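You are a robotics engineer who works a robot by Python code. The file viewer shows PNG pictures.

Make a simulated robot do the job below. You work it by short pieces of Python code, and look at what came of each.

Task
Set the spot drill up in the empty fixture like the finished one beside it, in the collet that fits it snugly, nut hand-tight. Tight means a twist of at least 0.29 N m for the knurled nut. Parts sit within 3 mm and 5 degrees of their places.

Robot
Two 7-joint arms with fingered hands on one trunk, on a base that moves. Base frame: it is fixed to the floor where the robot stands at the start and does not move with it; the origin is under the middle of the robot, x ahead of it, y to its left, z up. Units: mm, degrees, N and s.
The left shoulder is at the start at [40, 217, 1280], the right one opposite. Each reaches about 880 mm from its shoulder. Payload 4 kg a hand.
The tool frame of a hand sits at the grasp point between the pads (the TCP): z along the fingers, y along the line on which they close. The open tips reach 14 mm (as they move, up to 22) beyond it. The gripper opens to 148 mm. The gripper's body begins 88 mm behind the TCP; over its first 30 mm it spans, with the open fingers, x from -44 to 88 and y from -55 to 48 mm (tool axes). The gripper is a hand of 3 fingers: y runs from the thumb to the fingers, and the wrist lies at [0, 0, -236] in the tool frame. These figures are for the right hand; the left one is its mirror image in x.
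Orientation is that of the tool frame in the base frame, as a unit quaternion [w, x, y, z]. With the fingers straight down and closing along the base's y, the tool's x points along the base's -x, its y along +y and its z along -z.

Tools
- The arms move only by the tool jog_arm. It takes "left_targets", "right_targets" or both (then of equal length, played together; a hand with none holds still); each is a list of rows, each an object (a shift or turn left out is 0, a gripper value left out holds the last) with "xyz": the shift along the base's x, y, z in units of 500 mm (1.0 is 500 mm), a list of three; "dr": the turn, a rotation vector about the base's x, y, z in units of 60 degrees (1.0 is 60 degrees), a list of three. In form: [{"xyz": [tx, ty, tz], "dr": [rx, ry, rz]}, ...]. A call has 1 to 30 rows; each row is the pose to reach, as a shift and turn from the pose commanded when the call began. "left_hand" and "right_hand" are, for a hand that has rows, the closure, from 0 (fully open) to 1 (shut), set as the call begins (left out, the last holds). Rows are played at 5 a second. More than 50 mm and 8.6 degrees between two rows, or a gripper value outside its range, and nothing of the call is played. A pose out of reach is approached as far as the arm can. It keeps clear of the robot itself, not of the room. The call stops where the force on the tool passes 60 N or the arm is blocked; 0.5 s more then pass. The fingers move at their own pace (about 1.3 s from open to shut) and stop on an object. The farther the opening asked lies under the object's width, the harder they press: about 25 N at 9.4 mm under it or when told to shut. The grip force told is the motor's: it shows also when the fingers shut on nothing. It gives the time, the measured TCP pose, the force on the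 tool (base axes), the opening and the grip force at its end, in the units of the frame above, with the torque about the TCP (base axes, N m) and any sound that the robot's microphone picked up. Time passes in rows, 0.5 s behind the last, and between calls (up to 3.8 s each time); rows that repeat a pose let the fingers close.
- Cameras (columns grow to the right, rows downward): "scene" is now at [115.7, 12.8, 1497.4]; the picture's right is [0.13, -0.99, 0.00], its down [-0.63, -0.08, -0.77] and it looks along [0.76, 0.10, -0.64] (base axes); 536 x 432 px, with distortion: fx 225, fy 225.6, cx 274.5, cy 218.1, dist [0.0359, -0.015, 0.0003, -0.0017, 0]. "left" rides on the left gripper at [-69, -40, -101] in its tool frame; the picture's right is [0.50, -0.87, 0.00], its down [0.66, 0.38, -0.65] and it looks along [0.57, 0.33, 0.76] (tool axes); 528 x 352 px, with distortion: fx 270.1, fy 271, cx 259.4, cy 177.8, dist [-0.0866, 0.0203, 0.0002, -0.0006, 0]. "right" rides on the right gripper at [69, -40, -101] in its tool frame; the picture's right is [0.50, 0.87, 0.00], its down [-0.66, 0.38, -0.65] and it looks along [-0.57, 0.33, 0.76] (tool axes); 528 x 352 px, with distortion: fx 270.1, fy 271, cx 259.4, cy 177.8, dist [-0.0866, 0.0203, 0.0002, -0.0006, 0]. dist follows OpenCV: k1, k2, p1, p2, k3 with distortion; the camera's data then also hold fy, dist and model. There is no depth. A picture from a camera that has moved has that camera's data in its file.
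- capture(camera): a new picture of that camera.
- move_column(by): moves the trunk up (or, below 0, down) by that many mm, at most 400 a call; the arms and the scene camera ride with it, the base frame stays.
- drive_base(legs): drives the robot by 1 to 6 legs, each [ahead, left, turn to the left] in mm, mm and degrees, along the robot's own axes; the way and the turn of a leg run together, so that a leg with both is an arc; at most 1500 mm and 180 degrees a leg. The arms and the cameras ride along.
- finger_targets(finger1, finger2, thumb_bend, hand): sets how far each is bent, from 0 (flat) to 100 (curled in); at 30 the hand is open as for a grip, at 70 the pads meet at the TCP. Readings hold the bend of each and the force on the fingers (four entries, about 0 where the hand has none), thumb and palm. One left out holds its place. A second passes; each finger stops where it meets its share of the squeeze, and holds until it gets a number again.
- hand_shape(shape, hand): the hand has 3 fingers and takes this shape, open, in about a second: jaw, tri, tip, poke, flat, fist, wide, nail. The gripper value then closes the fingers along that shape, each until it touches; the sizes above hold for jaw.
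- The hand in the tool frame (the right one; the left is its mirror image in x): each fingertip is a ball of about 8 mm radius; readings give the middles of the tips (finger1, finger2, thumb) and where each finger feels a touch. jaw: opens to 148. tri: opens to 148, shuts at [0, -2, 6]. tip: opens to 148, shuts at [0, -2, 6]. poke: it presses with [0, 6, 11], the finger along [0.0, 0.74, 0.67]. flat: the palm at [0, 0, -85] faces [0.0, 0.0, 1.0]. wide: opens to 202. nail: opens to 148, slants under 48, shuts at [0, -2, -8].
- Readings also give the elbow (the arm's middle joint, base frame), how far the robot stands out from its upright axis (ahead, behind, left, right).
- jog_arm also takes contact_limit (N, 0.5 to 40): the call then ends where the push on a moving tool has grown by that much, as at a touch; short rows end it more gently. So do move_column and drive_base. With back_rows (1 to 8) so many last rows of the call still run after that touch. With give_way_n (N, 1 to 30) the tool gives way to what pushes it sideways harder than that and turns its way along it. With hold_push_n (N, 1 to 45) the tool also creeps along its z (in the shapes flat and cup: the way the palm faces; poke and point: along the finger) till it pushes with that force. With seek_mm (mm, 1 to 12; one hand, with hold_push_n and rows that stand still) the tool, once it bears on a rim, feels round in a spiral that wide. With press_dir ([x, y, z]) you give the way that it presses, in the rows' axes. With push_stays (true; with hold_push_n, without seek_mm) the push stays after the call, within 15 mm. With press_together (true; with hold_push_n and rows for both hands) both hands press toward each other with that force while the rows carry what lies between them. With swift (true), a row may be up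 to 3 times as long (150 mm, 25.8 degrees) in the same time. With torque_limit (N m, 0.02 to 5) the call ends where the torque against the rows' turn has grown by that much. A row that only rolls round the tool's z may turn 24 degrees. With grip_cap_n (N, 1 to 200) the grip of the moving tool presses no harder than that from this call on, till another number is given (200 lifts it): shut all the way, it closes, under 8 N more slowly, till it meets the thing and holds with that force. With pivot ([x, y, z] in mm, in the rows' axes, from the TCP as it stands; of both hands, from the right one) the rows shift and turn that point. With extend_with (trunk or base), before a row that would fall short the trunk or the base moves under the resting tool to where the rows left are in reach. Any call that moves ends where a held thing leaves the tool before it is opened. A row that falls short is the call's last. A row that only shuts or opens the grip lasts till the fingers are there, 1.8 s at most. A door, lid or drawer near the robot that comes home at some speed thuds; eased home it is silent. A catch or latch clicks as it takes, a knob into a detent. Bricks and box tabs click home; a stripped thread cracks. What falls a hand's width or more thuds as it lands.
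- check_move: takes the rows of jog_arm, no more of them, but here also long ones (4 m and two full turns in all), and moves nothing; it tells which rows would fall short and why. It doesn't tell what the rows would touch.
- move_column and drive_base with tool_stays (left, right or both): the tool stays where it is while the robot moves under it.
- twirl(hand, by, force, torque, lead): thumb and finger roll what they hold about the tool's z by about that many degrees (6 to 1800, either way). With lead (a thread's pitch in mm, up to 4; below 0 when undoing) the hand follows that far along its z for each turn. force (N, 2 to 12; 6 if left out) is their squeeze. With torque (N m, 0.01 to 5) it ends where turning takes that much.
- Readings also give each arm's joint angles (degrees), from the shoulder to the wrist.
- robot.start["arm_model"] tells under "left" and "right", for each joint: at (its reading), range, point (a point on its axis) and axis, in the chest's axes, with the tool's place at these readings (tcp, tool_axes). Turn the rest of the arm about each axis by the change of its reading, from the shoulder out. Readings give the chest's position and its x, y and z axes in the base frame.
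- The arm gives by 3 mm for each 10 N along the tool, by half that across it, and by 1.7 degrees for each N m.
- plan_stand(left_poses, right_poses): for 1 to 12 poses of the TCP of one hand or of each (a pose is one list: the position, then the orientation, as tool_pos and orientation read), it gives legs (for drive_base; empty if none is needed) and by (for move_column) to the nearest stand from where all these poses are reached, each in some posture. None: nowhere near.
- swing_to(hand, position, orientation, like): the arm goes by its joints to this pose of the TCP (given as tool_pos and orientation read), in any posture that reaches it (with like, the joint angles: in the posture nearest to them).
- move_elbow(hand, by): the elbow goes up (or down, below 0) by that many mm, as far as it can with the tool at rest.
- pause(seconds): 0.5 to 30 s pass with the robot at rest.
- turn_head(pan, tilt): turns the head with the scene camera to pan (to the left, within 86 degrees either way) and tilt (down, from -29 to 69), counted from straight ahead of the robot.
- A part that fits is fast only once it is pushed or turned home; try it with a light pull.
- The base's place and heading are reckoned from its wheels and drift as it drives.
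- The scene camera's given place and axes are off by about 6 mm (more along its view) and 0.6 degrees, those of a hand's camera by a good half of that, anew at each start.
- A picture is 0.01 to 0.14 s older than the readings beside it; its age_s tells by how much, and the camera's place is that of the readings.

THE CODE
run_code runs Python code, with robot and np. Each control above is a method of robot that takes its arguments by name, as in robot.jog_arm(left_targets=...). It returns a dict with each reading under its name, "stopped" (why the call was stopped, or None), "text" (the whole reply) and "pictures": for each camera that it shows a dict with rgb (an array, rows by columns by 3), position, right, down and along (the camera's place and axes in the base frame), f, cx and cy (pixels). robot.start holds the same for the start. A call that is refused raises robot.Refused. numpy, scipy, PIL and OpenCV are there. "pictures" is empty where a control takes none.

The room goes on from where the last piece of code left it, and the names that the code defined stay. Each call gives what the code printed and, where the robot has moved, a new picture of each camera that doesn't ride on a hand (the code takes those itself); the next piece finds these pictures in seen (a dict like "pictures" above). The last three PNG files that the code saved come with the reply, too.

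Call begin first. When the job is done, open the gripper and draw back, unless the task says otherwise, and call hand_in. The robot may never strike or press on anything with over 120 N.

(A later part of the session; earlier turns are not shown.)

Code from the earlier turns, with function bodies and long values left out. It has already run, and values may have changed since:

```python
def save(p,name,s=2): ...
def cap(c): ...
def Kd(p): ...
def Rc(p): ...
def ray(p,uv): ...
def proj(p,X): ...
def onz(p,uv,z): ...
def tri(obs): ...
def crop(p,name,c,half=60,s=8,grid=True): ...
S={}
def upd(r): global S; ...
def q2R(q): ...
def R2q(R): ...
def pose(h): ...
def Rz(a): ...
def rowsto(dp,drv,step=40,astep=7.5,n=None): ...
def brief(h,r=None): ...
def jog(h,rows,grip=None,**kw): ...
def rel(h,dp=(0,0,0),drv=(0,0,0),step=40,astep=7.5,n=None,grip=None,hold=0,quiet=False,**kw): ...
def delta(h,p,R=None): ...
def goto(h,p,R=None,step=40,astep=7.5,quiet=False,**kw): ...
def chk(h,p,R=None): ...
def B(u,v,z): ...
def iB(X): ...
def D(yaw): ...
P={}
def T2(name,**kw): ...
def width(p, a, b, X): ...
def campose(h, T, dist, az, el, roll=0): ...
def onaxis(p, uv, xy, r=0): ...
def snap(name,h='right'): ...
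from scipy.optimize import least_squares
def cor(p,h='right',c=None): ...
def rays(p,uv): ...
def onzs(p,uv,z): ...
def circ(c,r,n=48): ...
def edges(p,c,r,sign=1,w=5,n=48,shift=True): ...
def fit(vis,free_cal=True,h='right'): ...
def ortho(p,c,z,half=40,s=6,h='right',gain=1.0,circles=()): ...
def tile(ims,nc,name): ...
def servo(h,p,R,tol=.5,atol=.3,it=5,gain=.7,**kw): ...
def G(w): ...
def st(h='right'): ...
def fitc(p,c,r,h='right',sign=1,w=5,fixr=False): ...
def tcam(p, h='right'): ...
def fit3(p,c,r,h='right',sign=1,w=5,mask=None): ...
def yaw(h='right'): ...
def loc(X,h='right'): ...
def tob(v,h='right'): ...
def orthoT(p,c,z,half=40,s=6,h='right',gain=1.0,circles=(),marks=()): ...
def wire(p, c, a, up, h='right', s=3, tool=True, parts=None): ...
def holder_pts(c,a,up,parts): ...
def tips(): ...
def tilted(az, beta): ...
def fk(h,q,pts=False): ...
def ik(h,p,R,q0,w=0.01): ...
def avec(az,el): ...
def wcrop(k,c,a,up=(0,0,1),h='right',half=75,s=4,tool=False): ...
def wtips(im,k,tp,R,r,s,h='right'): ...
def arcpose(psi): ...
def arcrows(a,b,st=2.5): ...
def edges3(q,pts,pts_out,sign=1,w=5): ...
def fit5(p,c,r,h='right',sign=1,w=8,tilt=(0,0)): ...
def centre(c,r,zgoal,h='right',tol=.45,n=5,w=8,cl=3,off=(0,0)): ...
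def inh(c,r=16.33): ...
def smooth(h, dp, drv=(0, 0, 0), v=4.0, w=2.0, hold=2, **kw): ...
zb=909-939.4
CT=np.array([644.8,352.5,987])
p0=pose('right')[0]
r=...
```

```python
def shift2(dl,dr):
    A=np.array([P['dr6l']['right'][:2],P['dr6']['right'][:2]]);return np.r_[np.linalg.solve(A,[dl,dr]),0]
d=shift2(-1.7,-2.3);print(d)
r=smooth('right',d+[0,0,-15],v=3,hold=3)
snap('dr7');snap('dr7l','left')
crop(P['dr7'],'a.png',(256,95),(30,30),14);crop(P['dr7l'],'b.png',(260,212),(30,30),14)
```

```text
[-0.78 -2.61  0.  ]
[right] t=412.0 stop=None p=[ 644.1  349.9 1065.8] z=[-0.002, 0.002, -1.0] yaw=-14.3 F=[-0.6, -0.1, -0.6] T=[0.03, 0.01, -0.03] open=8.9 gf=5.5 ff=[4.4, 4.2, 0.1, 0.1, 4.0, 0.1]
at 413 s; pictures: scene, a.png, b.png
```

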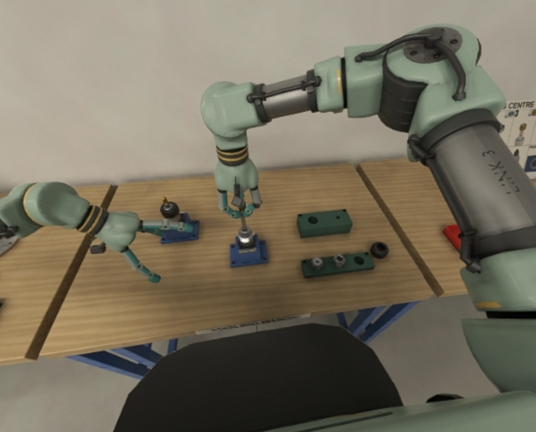

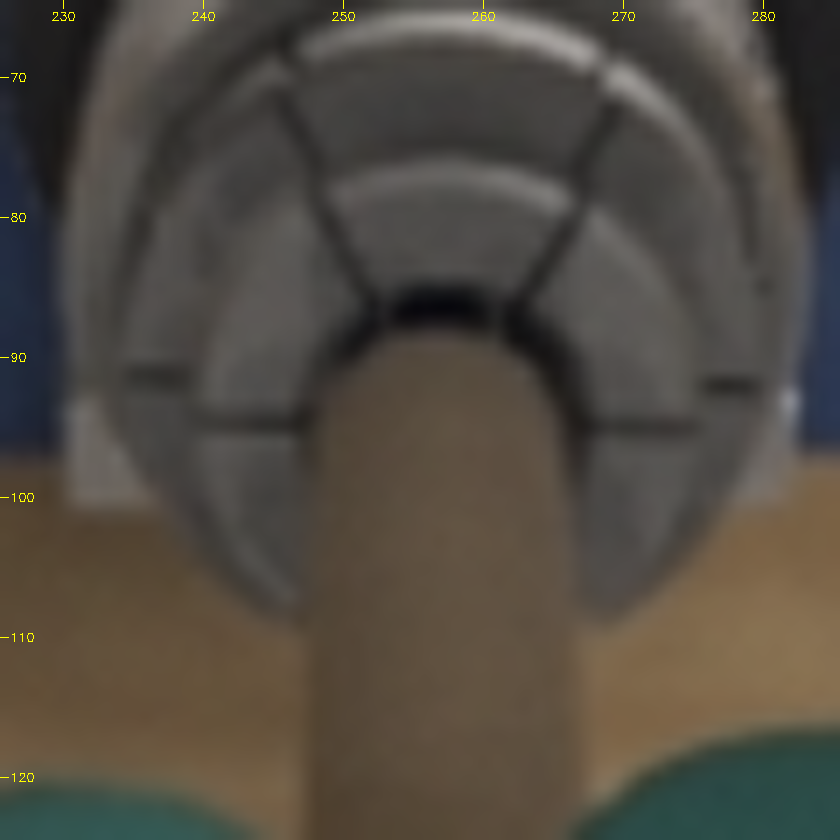

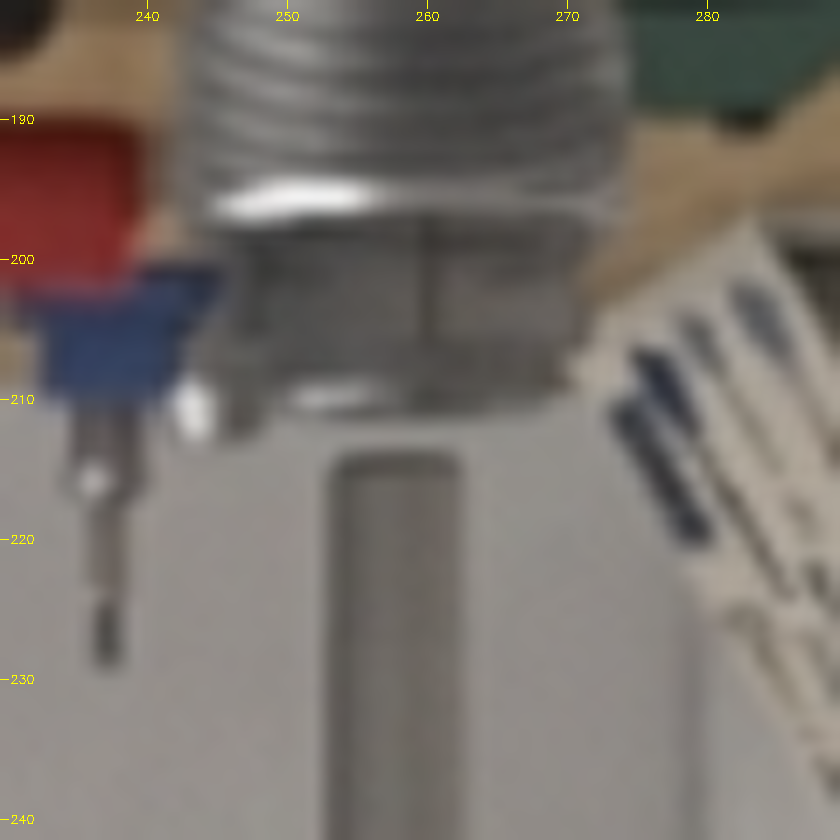

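```python
r=rel('right',shift2(.7,.3)+[0,0,-1],n=2,hold=2,quiet=True)
r=rel('right',(0,0,-14),step=1,contact_limit=2.5,hold=2);tips()
snap('dr8');snap('dr8l','left')
crop(P['dr8'],'a.png',(256,120),(45,50),9);crop(P['dr8l'],'b.png',(260,212),(30,30),14)
```

```text
[right] t=417.3 stop=None p=[ 644.9  351.2 1049.3] z=[-0.002, 0.002, -1.0] yaw=-14.3 F=[0.7, 0.1, -1.3] T=[-0.02, 0.01, 0.0] open=9.9 gf=5.7 ff=[4.8, 4.2, 0.0, 0.0, 4.3, 0.0]
   tips [[11.4, 6.6, 5.6], [-11.4, 5.9, 5.3], [-0.6, -10.0, 4.6]] touch [[6.0, 4.3, 4.7], [-5.0, 4.4, 4.6], [0.0, -4.0, 4.3]] mean [-0.07, 0.01, -0.49]
at 418 s; pictures: scene, a.png, b.png
```

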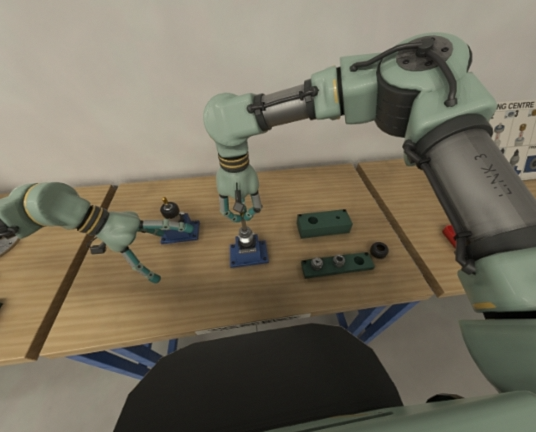

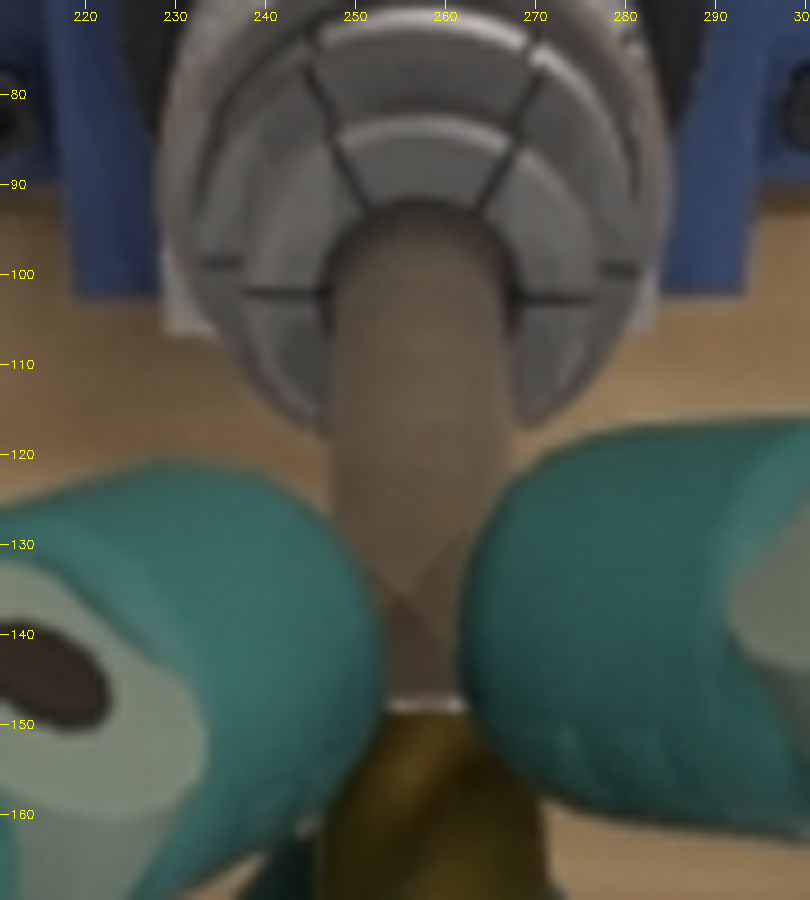

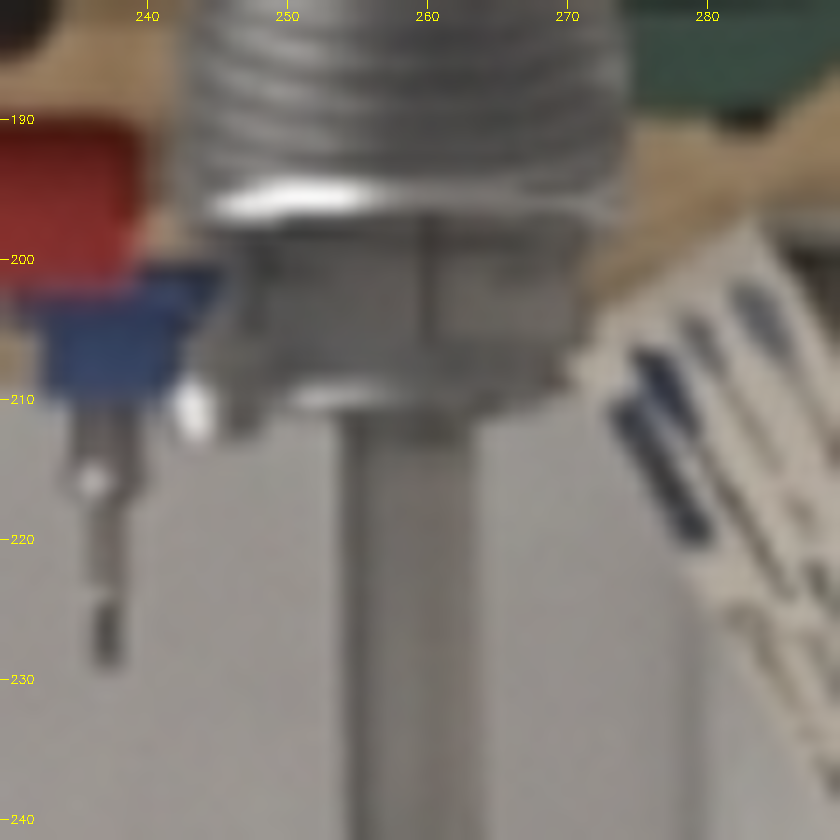

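```python
r=rel('right',(0,0,-26),step=1.5,contact_limit=2.5,hold=2);tips()
if not r['stopped']: r=rel('right',(0,0,-25),step=1,contact_limit=2.5,hold=2);tips()
r=rel('right',n=1,hold=3);tips()
snap('dr9');snap('dr9l','left')
crop(P['dr9'],'a.png',(256,150),(45,55),8);crop(P['dr9l'],'b.png',(260,222),(35,35),12)
```

```text
[right] t=422.7 stop=None p=[ 645.2  349.8 1023.8] z=[-0.002, 0.002, -1.0] yaw=-14.3 F=[0.9, 0.6, -1.2] T=[0.01, 0.01, 0.0] open=9.9 gf=5.6 ff=[4.6, 4.2, 0.0, 0.0, 3.8, 0.0]
   tips [[11.4, 6.6, 5.6], [-11.4, 5.9, 5.3], [-0.6, -10.0, 4.6]] touch [[5.7, 4.5, 5.3], [-4.8, 3.6, 4.9], [0.1, -4.2, 5.8]] mean [-0.25, 0.24, -0.53]
[right] t=428.0 stop=stopped in row 24 (right hand): the force on the tool changed by as much as was asked; the commanded pose now lies on the row's line, as far along as the tool got p=[ 645.2  351.3 1003. ] z=[-0.002, 0.002, -1.0] yaw=-14.3 F=[-0.7, -0.6, 2.3] T=[0.03, -0.01, -0.01] open=10.0 gf=5.0 ff=[4.8, 4.1, 0.0, 0.0, 4.6, 0.0]
   tips [[11.4, 6.6, 5.6], [-11.4, 5.9, 5.3], [-0.6, -10.0, 4.6]] touch [[5.5, 3.2, 5.4], [-5.5, 3.6, 4.8], [-0.1, -5.0, 5.6]] mean [-0.25, 0.24, -0.53]
[right] t=428.8 stop=None p=[ 645.2  351.3 1003.1] z=[-0.002, 0.002, -1.0] yaw=-14.3 F=[0.4, -0.5, 1.1] T=[-0.03, 0.0, 0.03] open=10.0 gf=5.4 ff=[4.8, 4.1, 0.1, 0.1, 4.6, 0.1]
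   tips [[11.4, 6.6, 5.6], [-11.4, 5.9, 5.3], [-0.6, -10.0, 4.6]] touch [[5.1, 3.3, 5.8], [-6.4, 3.7, 4.9], [0.5, -4.8, 4.5]] mean [-0.15, -0.71, 1.19]
at 430 s; pictures: scene, a.png, b.png
```

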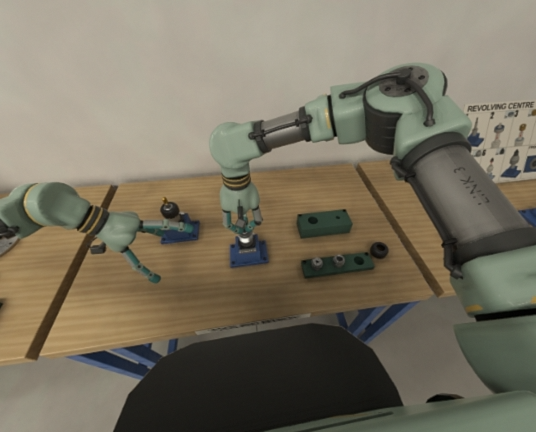

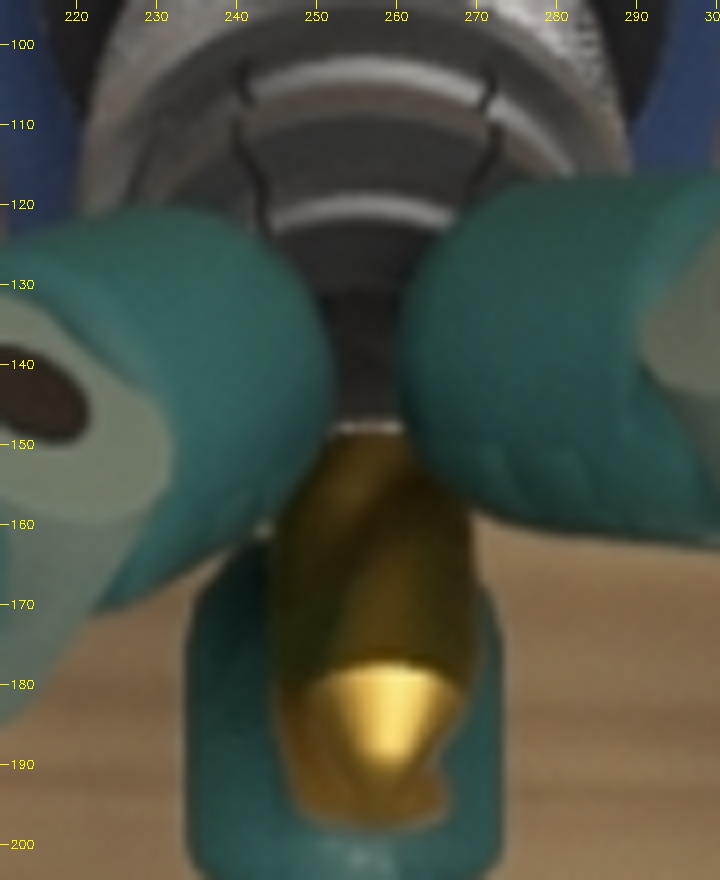

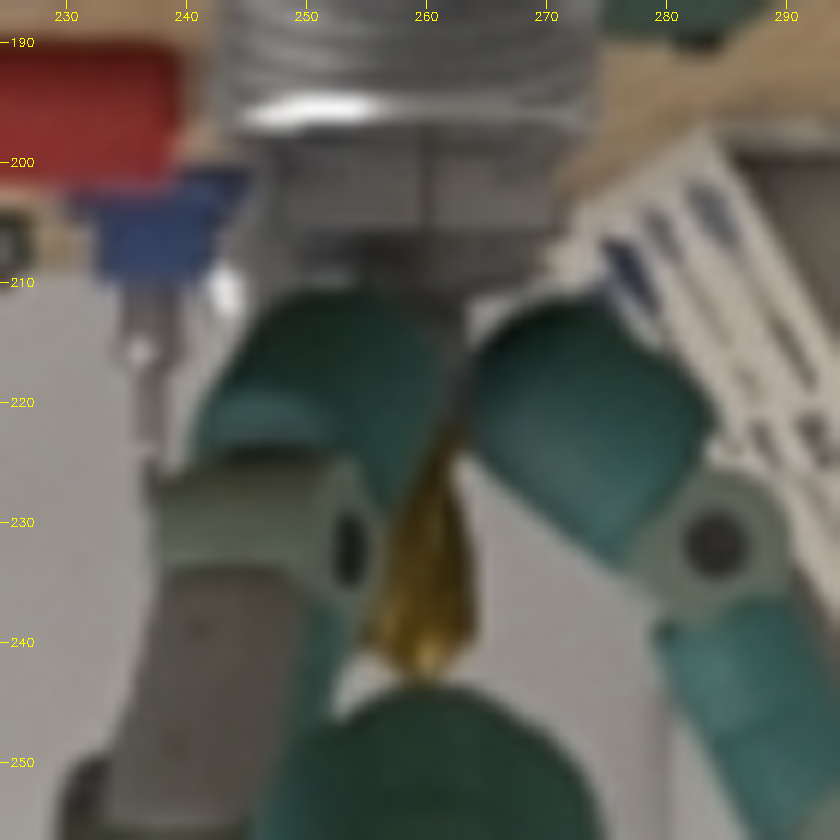

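```python
r=rel('right',n=1,hold=3,grip=G(40))
snap('t1','left')
r=rel('right',(0,0,62),step=8,hold=2)
snap('dr10');snap('dr10l','left')
crop(P['dr10l'],'b.png',(260,222),(35,35),12)
NUT=np.array([707,-52,889.])
r=goto('right',[NUT[0],NUT[1],1060],D(-14),step=35,grip=G(80),quiet=True)
r=goto('right',[NUT[0],NUT[1],930],D(-14),step=20,hold=2)
snap('u0');save(P['u0'],'a.png')
```

```text
[right] t=431.6 stop=None p=[ 645.3  351.4 1002.7] z=[-0.002, 0.002, -1.0] yaw=-14.3 F=[0.1, -0.1, 0.0] T=[-0.02, -0.02, -0.01] open=40.9 gf=0.0 ff=[0.0, 0.0, 0.0, 0.0, 0.1, 0.0]
[right] t=434.2 stop=None p=[ 644.9  350.2 1065. ] z=[-0.002, 0.002, -1.0] yaw=-14.3 F=[0.4, 0.8, 0.4] T=[0.04, -0.02, 0.01] open=40.9 gf=0.0 ff=[0.1, 0.0, 0.0, 0.1, 0.1, 0.1]
[right] t=441.0 stop=None p=[710.2 -55.6 930. ] z=[-0.001, -0.006, -1.0] yaw=-13.8 F=[-0.4, -0.5, 0.4] T=[0.04, -0.04, 0.02] open=80.0 gf=0.0 ff=[0.1, 0.0, 0.1, 0.1, 0.1, 0.0]
at 441 s; pictures: scene, b.png, a.png
```

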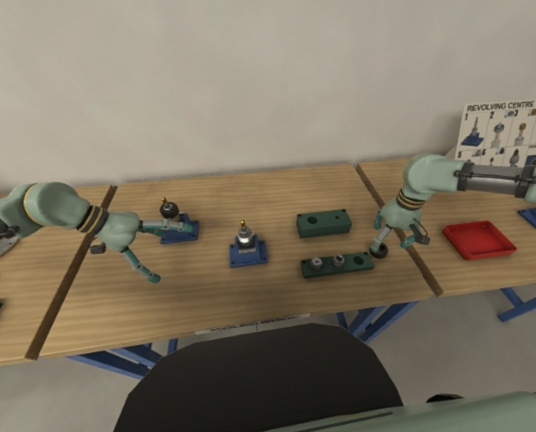

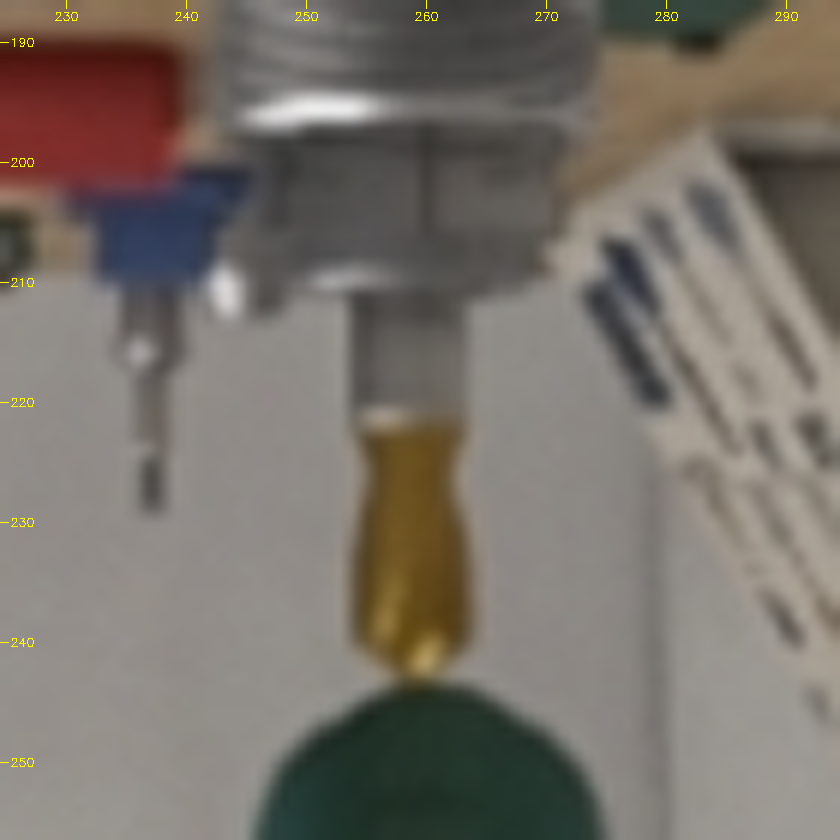

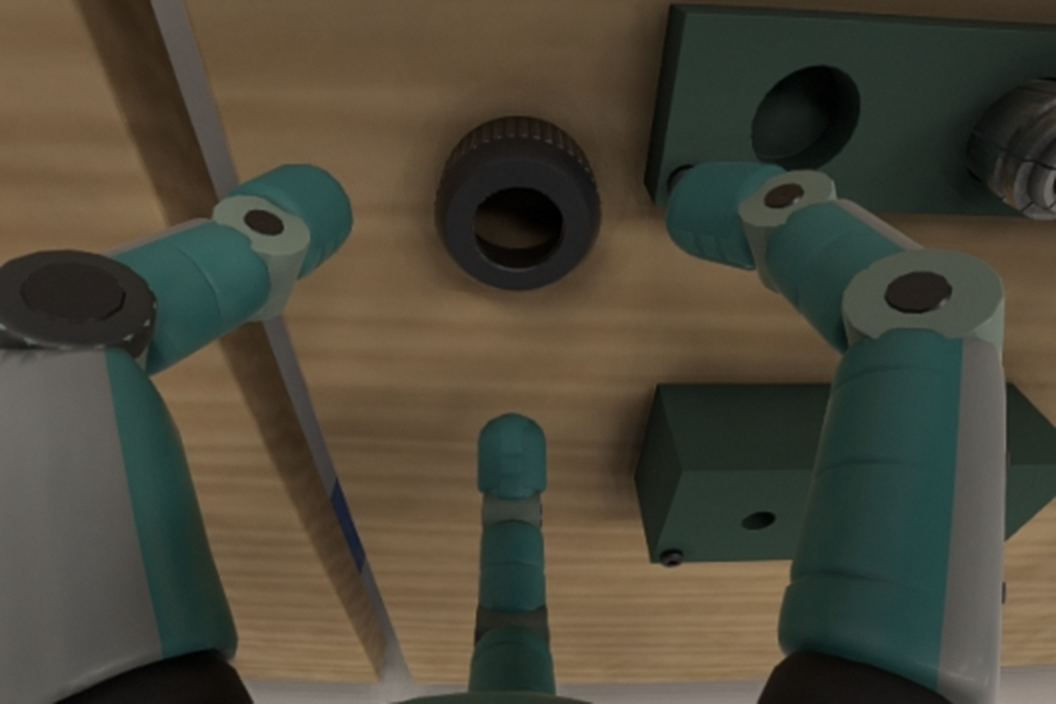

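```python
def nutfit(k,zc,c=(0,0)):
    q=tcam(P[k]);q=dict(q);q['rgb']=(255*(P[k]['rgb']/255.)**(1/2.0)).astype(np.uint8)
    E=edges(q,[c[0],c[1],zc],13.4,w=8,n=72);W=onzs(q,E,zc)
    s=least_squares(lambda y:np.linalg.norm(W[:,:2]-y[:2],axis=1)-y[2],[c[0],c[1],13.4],loss='soft_l1',f_scale=.2)
    return s.x,round(float(np.std(s.fun)),2),len(E)
zc=890-pose('right')[0][2]
x=nutfit('u0',zc);print(x,pose('right')[0]+tob([x[0][0],x[0][1],zc]))
a=orthoT(P['u0'],[0,0],zc,35,8,gain=2,circles=[13.4,25])
r=rel('right',(0,0,0),(0,0,169),astep=8,hold=2);print(S['right_joint angles'])
snap('u1');zc=890-pose('right')[0][2]
x=nutfit('u1',zc);print(x,pose('right')[0]+tob([x[0][0],x[0][1],zc]))
b=orthoT(P['u1'],[0,0],zc,35,8,gain=2,circles=[13.4,25])
tile([a,b],2,'a.png')
```

```text
(array([-3.16,  0.86, 12.72]), 0.2, 66) [707.11 -54.17 890.  ]
[right] t=446.4 stop=None p=[707.6 -53.7 930.3] z=[-0.005, 0.003, -1.0] yaw=155.2 F=[0.2, -0.1, -0.3] T=[-0.01, 0.02, -0.03] open=80.0 gf=0.0 ff=[0.0, 0.1, 0.1, 0.1, 0.0, 0.0]
[83.1, 65.1, -99.2, 101.6, 110.5, -89.7, -165.3]
(array([-0.72, -0.91, 12.86]), 0.21, 66) [708.4  -53.26 890.  ]
at 447 s; pictures: scene, a.png
```

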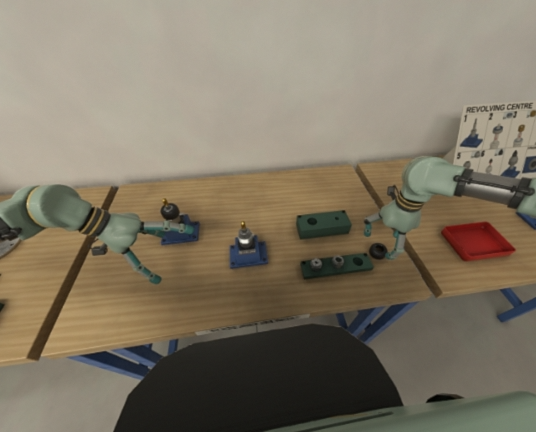

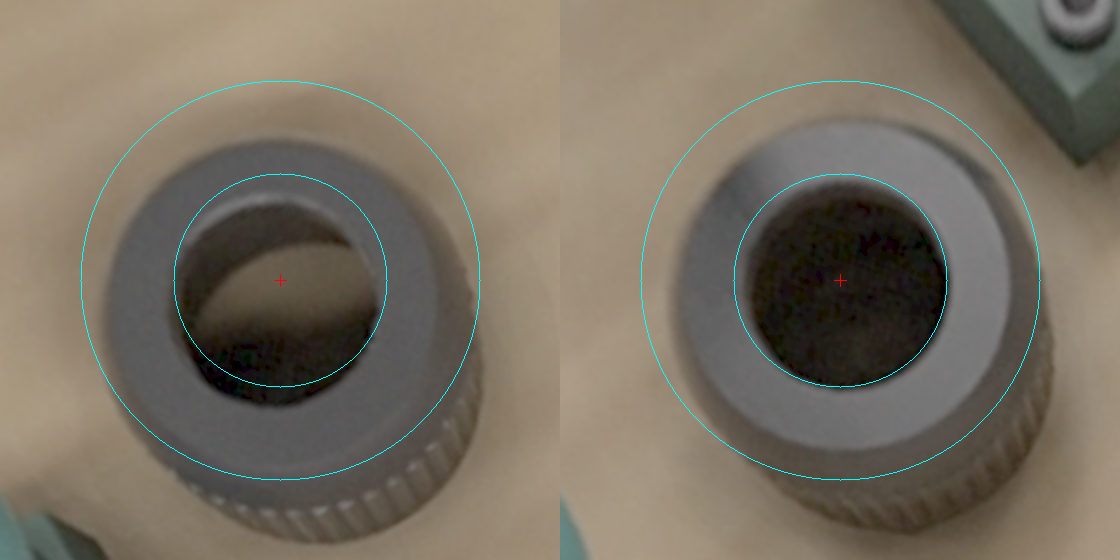

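```python
r=rel('right',tob([-0.4,-0.4,0])+[0,0,-49],step=5,hold=2,contact_limit=3,grip=G(72))
snap('u2');x=nutfit('u2',9);print(x)
if not r['stopped']:
    if np.linalg.norm(x[0][:2])>1.0: rel('right',tob([x[0][0],x[0][1],0])*.8,hold=2)
    r=rel('right',n=1,hold=5,grip=G(38),grip_cap_n=9);tips()
    snap('u3');print(nutfit('u3',9))
    r=smooth('right',(0,0,10),v=3,hold=3);tips()
    snap('u4');print(nutfit('u4',9))
    tile([orthoT(P[k],[0,0],9,35,6,gain=2,circles=[13.4,20.7]) for k in ('u2','u3','u4')],3,'a.png')
chk('right',[CT[0],CT[1],1060],D(155))
```

```text
[right] t=449.5 stop=None p=[709.1 -53.3 881.3] z=[-0.003, 0.003, -1.0] yaw=155.2 F=[0.1, 0.3, 0.1] T=[0.01, -0.01, 0.0] open=72.0 gf=0.0 ff=[0.0, 0.0, 0.0, 0.0, 0.0, 0.0]
(array([-1.32, -1.3 , 12.7 ]), 0.12, 60)
[right] t=450.8 stop=None p=[710.3 -53.1 881. ] z=[-0.003, 0.003, -1.0] yaw=155.2 F=[0.0, 1.1, 0.8] T=[0.03, -0.01, 0.03] open=72.0 gf=0.0 ff=[0.0, 0.0, 0.0, 0.0, 0.0, 0.0]
[right] t=452.7 stop=None p=[710.2 -53.2 880.6] z=[-0.003, 0.003, -1.0] yaw=155.2 F=[-0.3, -0.4, 0.0] T=[0.04, -0.03, -0.01] open=47.9 gf=9.1 ff=[7.0, 7.6, 0.0, 0.0, 7.0, 0.1]
   tips [[26.0, 15.8, 5.6], [-26.3, 16.2, 5.9], [-0.4, -30.0, 5.7]] touch [[21.2, 13.0, 4.8], [-21.9, 11.9, 5.4], [-0.2, -24.4, 5.0]] mean [-0.08, -0.16, 0.15]
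(array([-1.18, -0.47, 12.78]), 0.15, 61)
[right] t=454.9 stop=None p=[709.8 -53.8 890.9] z=[-0.003, 0.003, -1.0] yaw=155.2 F=[-0.6, -0.1, -1.3] T=[0.0, 0.0, -0.02] open=47.9 gf=9.4 ff=[7.1, 7.5, 0.1, 0.1, 7.1, 0.0]
   tips [[26.0, 15.8, 5.6], [-26.3, 16.2, 5.9], [-0.4, -30.0, 5.7]] touch [[21.3, 12.7, 5.5], [-22.2, 11.4, 6.4], [0.5, -23.8, 5.1]] mean [0.05, -0.38, -1.6]
(array([-1.32, -0.57, 12.91]), 0.22, 69)
every row is in reach
right fingertips at the last pose, as now bent (base frame): [[663.0, 329.0, 1055.0], [615.0, 350.0, 1054.0], [658.0, 381.0, 1056.0]]
at 455 s; pictures: scene, a.png
```

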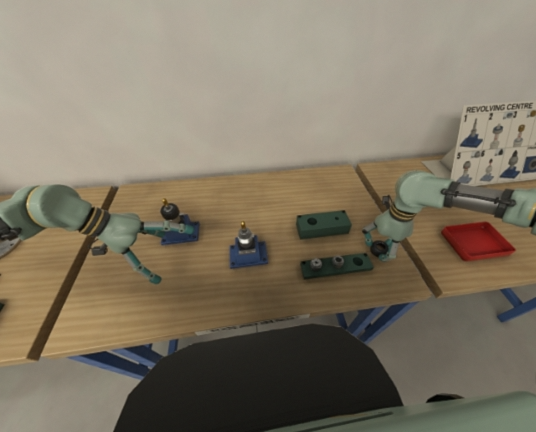

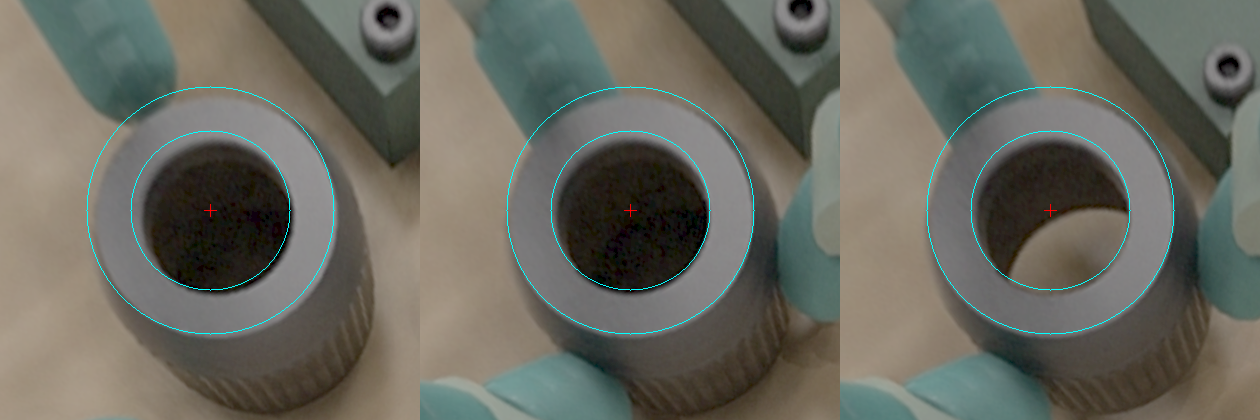

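```python
r=smooth('right',(0,0,52),v=6);tips()
if not r['stopped']: r=smooth('right',np.array([690,230,945])-pose('right')[0],v=8);tips()
if not r['stopped']: r=smooth('right',(0,0,115),v=7);tips()
if not r['stopped']: r=smooth('right',np.array([CT[0],CT[1],1060])-pose('right')[0],v=7);tips()
snap('u5');snap('u5l','left');print(nutfit('u5',9),S['right_joint angles'])
crop(P['u5'],'a.png',(258,130),(80,90),6);crop(P['u5l'],'b.png',(260,235),(50,60),8)
```

```text
[right] t=458.5 stop=None p=[709.8 -53.2 944. ] z=[-0.003, 0.003, -1.0] yaw=155.2 F=[0.0, -1.4, -1.8] T=[0.01, -0.04, 0.02] open=48.0 gf=8.9 ff=[6.8, 7.8, 0.0, 0.1, 7.7, 0.0]
   tips [[26.0, 15.8, 5.6], [-26.7, 15.1, 4.9], [-0.4, -30.0, 5.7]] touch [[21.0, 12.1, 4.4], [-21.5, 12.2, 4.7], [0.5, -25.1, 5.2]] mean [-0.13, -0.05, -1.15]
[right] t=464.4 stop=None p=[699.7  89.3 944.3] z=[-0.003, 0.003, -1.0] yaw=155.2 F=[0.7, -0.2, -1.2] T=[0.01, -0.01, 0.0] open=48.0 gf=9.5 ff=[6.9, 7.8, 0.0, 0.1, 7.7, 0.0]
[right] t=470.8 stop=None p=[692.3 232.7 943.9] z=[-0.004, 0.001, -1.0] yaw=155.2 F=[-0.1, -0.8, -1.2] T=[0.03, -0.03, 0.0] open=47.0 gf=8.8 ff=[6.4, 8.0, 0.0, 0.1, 7.9, 0.1]
   tips [[27.2, 15.0, 6.2], [-26.7, 15.1, 4.9], [-0.4, -30.0, 5.7]] touch [[22.1, 11.7, 5.9], [-22.6, 12.3, 4.3], [0.1, -25.1, 5.3]] mean [-0.01, 0.1, -1.42]
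[right] t=476.3 stop=None p=[ 690.1  230.3 1059.9] z=[-0.004, 0.001, -1.0] yaw=155.2 F=[0.4, 0.1, -2.5] T=[0.02, -0.01, -0.02] open=47.0 gf=9.4 ff=[6.5, 7.7, 0.0, 0.0, 7.8, 0.0]
   tips [[27.2, 15.0, 6.2], [-26.7, 15.1, 4.9], [-0.4, -30.0, 5.7]] touch [[21.9, 12.4, 6.0], [-22.1, 12.6, 4.3], [-0.7, -25.4, 5.0]] mean [0.09, -0.32, -1.44]
[right] t=482.4 stop=None p=[ 645.1  351.8 1060.2] z=[-0.004, 0.001, -1.0] yaw=155.2 F=[-0.2, -0.4, -1.8] T=[0.03, 0.01, 0.03] open=47.0 gf=9.6 ff=[7.7, 7.9, 0.0, 0.0, 8.0, 0.1]
   tips [[26.6, 13.6, 5.0], [-27.5, 14.3, 6.2], [-0.4, -30.0, 5.7]] touch [[21.0, 11.8, 4.9], [-22.4, 12.4, 5.7], [0.3, -25.4, 5.3]] mean [-0.16, 0.16, -1.71]
(array([-1.74, -1.39, 12.97]), 0.18, 54) [100.0, 9.8, -99.5, 86.1, 131.0, -99.5, -123.7]
at 483 s; pictures: scene, a.png, b.png
```

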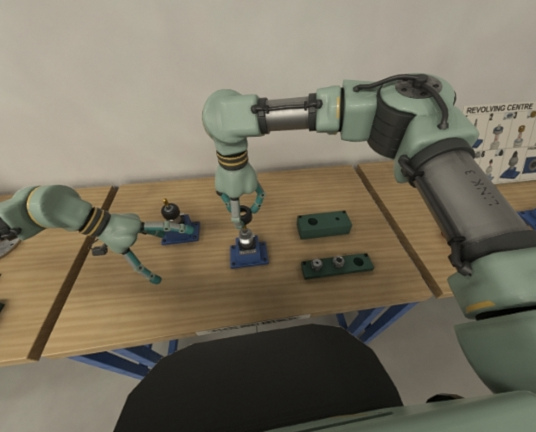

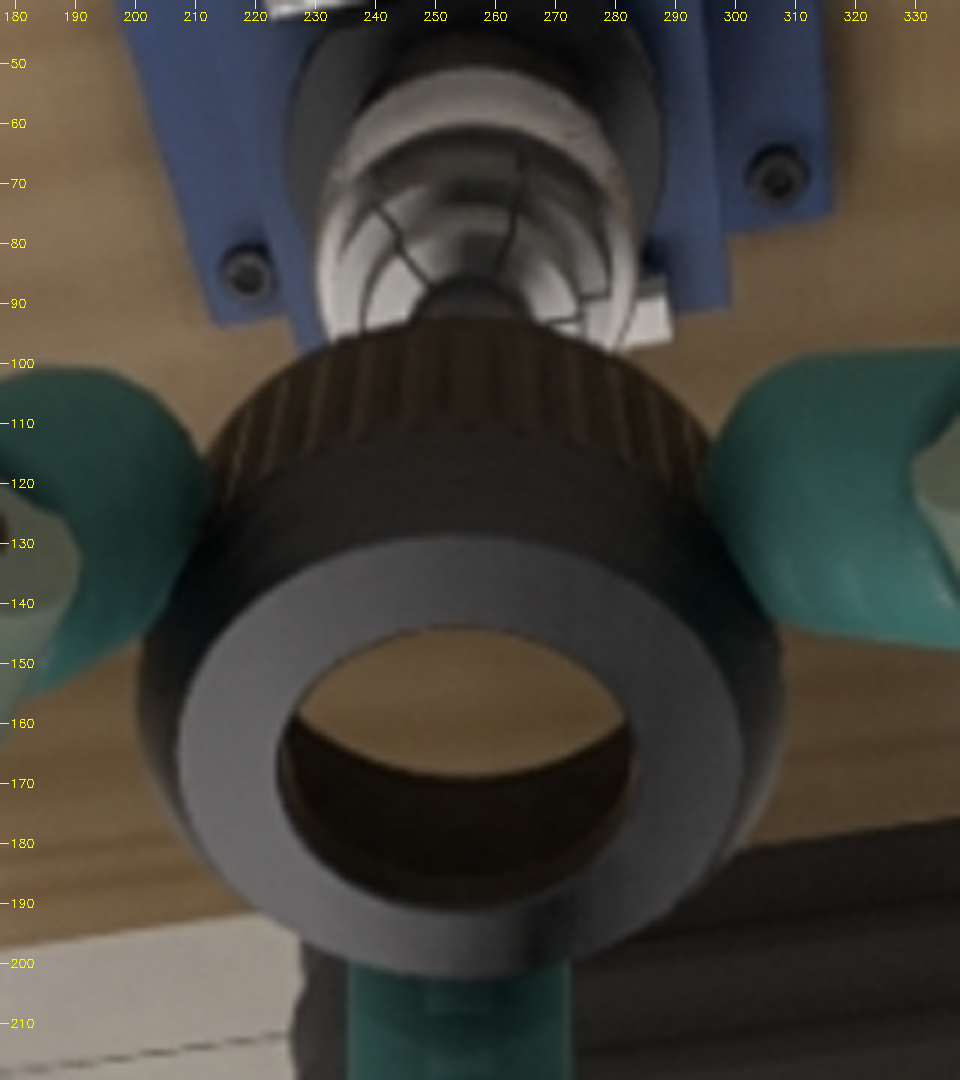

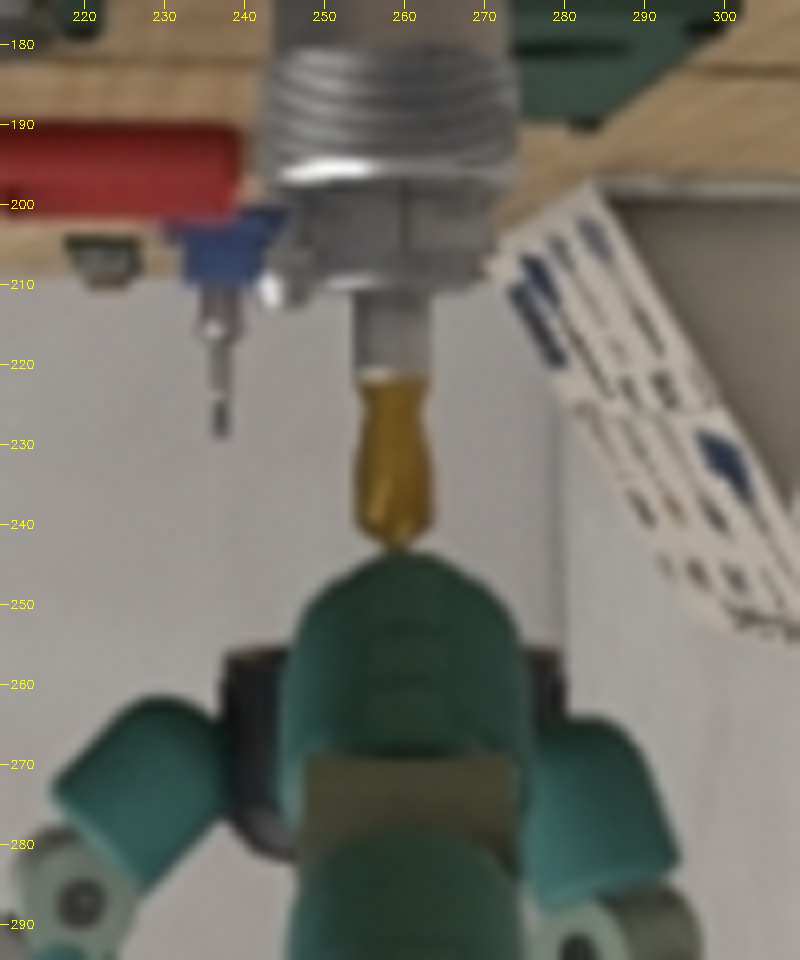

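```python
r=rel('right',(0,0,-52),step=3,contact_limit=2.5,hold=2);tips()
snap('u6');snap('u6l','left');print(nutfit('u6',9))
crop(P['u6'],'a.png',(258,140),(80,80),6);crop(P['u6l'],'b.png',(260,215),(40,35),12)
```

```text
[right] t=487.6 stop=None p=[ 645.8  352.1 1007.2] z=[-0.004, 0.001, -1.0] yaw=155.2 F=[-0.1, 0.0, -1.0] T=[0.0, -0.01, 0.01] open=47.0 gf=8.9 ff=[7.7, 7.9, 0.0, 0.0, 8.1, 0.0]
   tips [[26.6, 13.6, 5.0], [-27.5, 14.3, 6.2], [-0.4, -30.0, 5.7]] touch [[21.0, 11.9, 5.2], [-21.6, 12.9, 5.9], [0.2, -24.9, 4.2]] mean [0.08, 0.13, -1.37]
(array([-1.56, -1.1 , 12.94]), 0.29, 65)
at 489 s; pictures: scene, a.png, b.png
```

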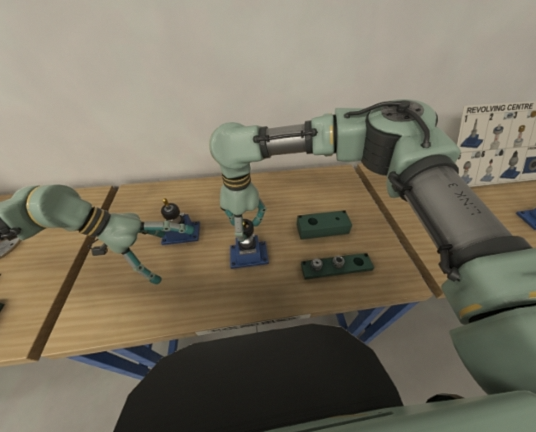

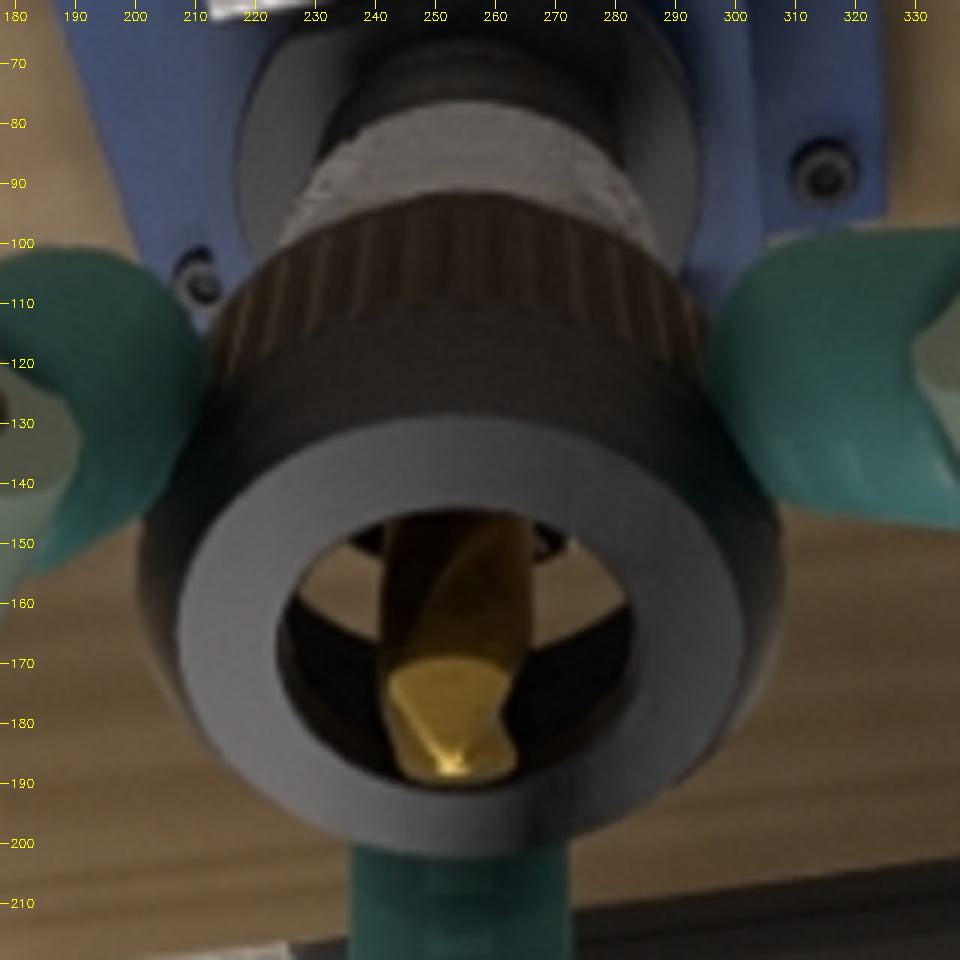

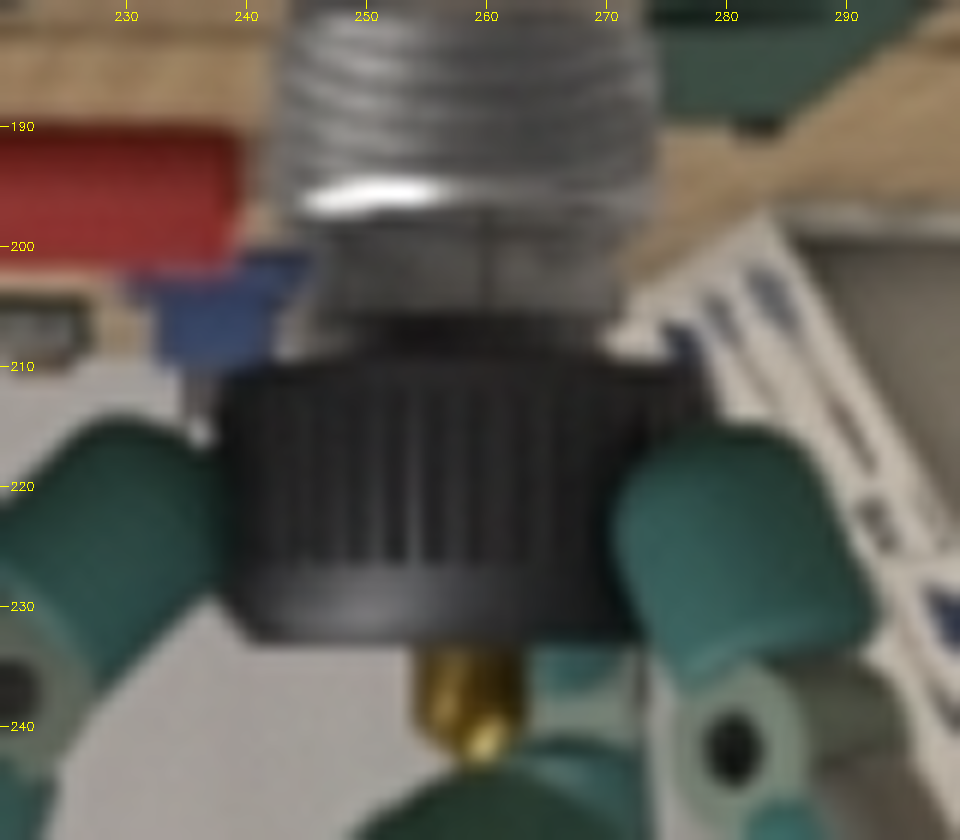

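```python
r=rel('right',(0,0,-28),step=1,contact_limit=3.5,hold=2);tips()
r=rel('right',n=1,hold=3);tips()
snap('u7');snap('u7l','left');print(nutfit('u7',9))
crop(P['u7'],'a.png',(258,150),(80,80),6);crop(P['u7l'],'b.png',(260,210),(40,35),12)
```

```text
[right] t=494.3 stop=stopped in row 26 (right hand): the force on the tool changed by as much as was asked; the commanded pose now lies on the row's line, as far along as the tool got p=[646.7 350.8 984.7] z=[-0.003, 0.003, -1.0] yaw=155.2 F=[-0.4, -1.0, -0.5] T=[0.01, -0.04, -0.01] open=46.6 gf=8.9 ff=[7.9, 8.3, 0.0, 0.0, 7.5, 0.0]
   tips [[26.3, 15.2, 6.0], [-27.5, 14.3, 6.2], [-0.4, -30.0, 5.7]] touch [[20.8, 13.0, 6.7], [-22.5, 12.0, 6.0], [0.7, -23.9, 4.8]] mean [0.17, 0.03, -1.45]
[right] t=495.2 stop=None p=[646.6 350.8 984.8] z=[-0.004, 0.001, -1.0] yaw=155.2 F=[-0.3, -1.6, -1.5] T=[0.02, -0.01, -0.01] open=46.6 gf=9.1 ff=[7.6, 7.9, 0.0, 0.0, 7.6, 0.0]
   tips [[26.3, 15.2, 6.0], [-27.5, 14.3, 6.2], [-0.4, -30.0, 5.7]] touch [[21.6, 12.0, 5.6], [-21.9, 12.4, 6.1], [-0.4, -23.9, 4.9]] mean [-0.11, -1.4, -0.87]
(array([-2.09, -0.62, 13.02]), 0.25, 37)
at 496 s; pictures: scene, a.png, b.png
```

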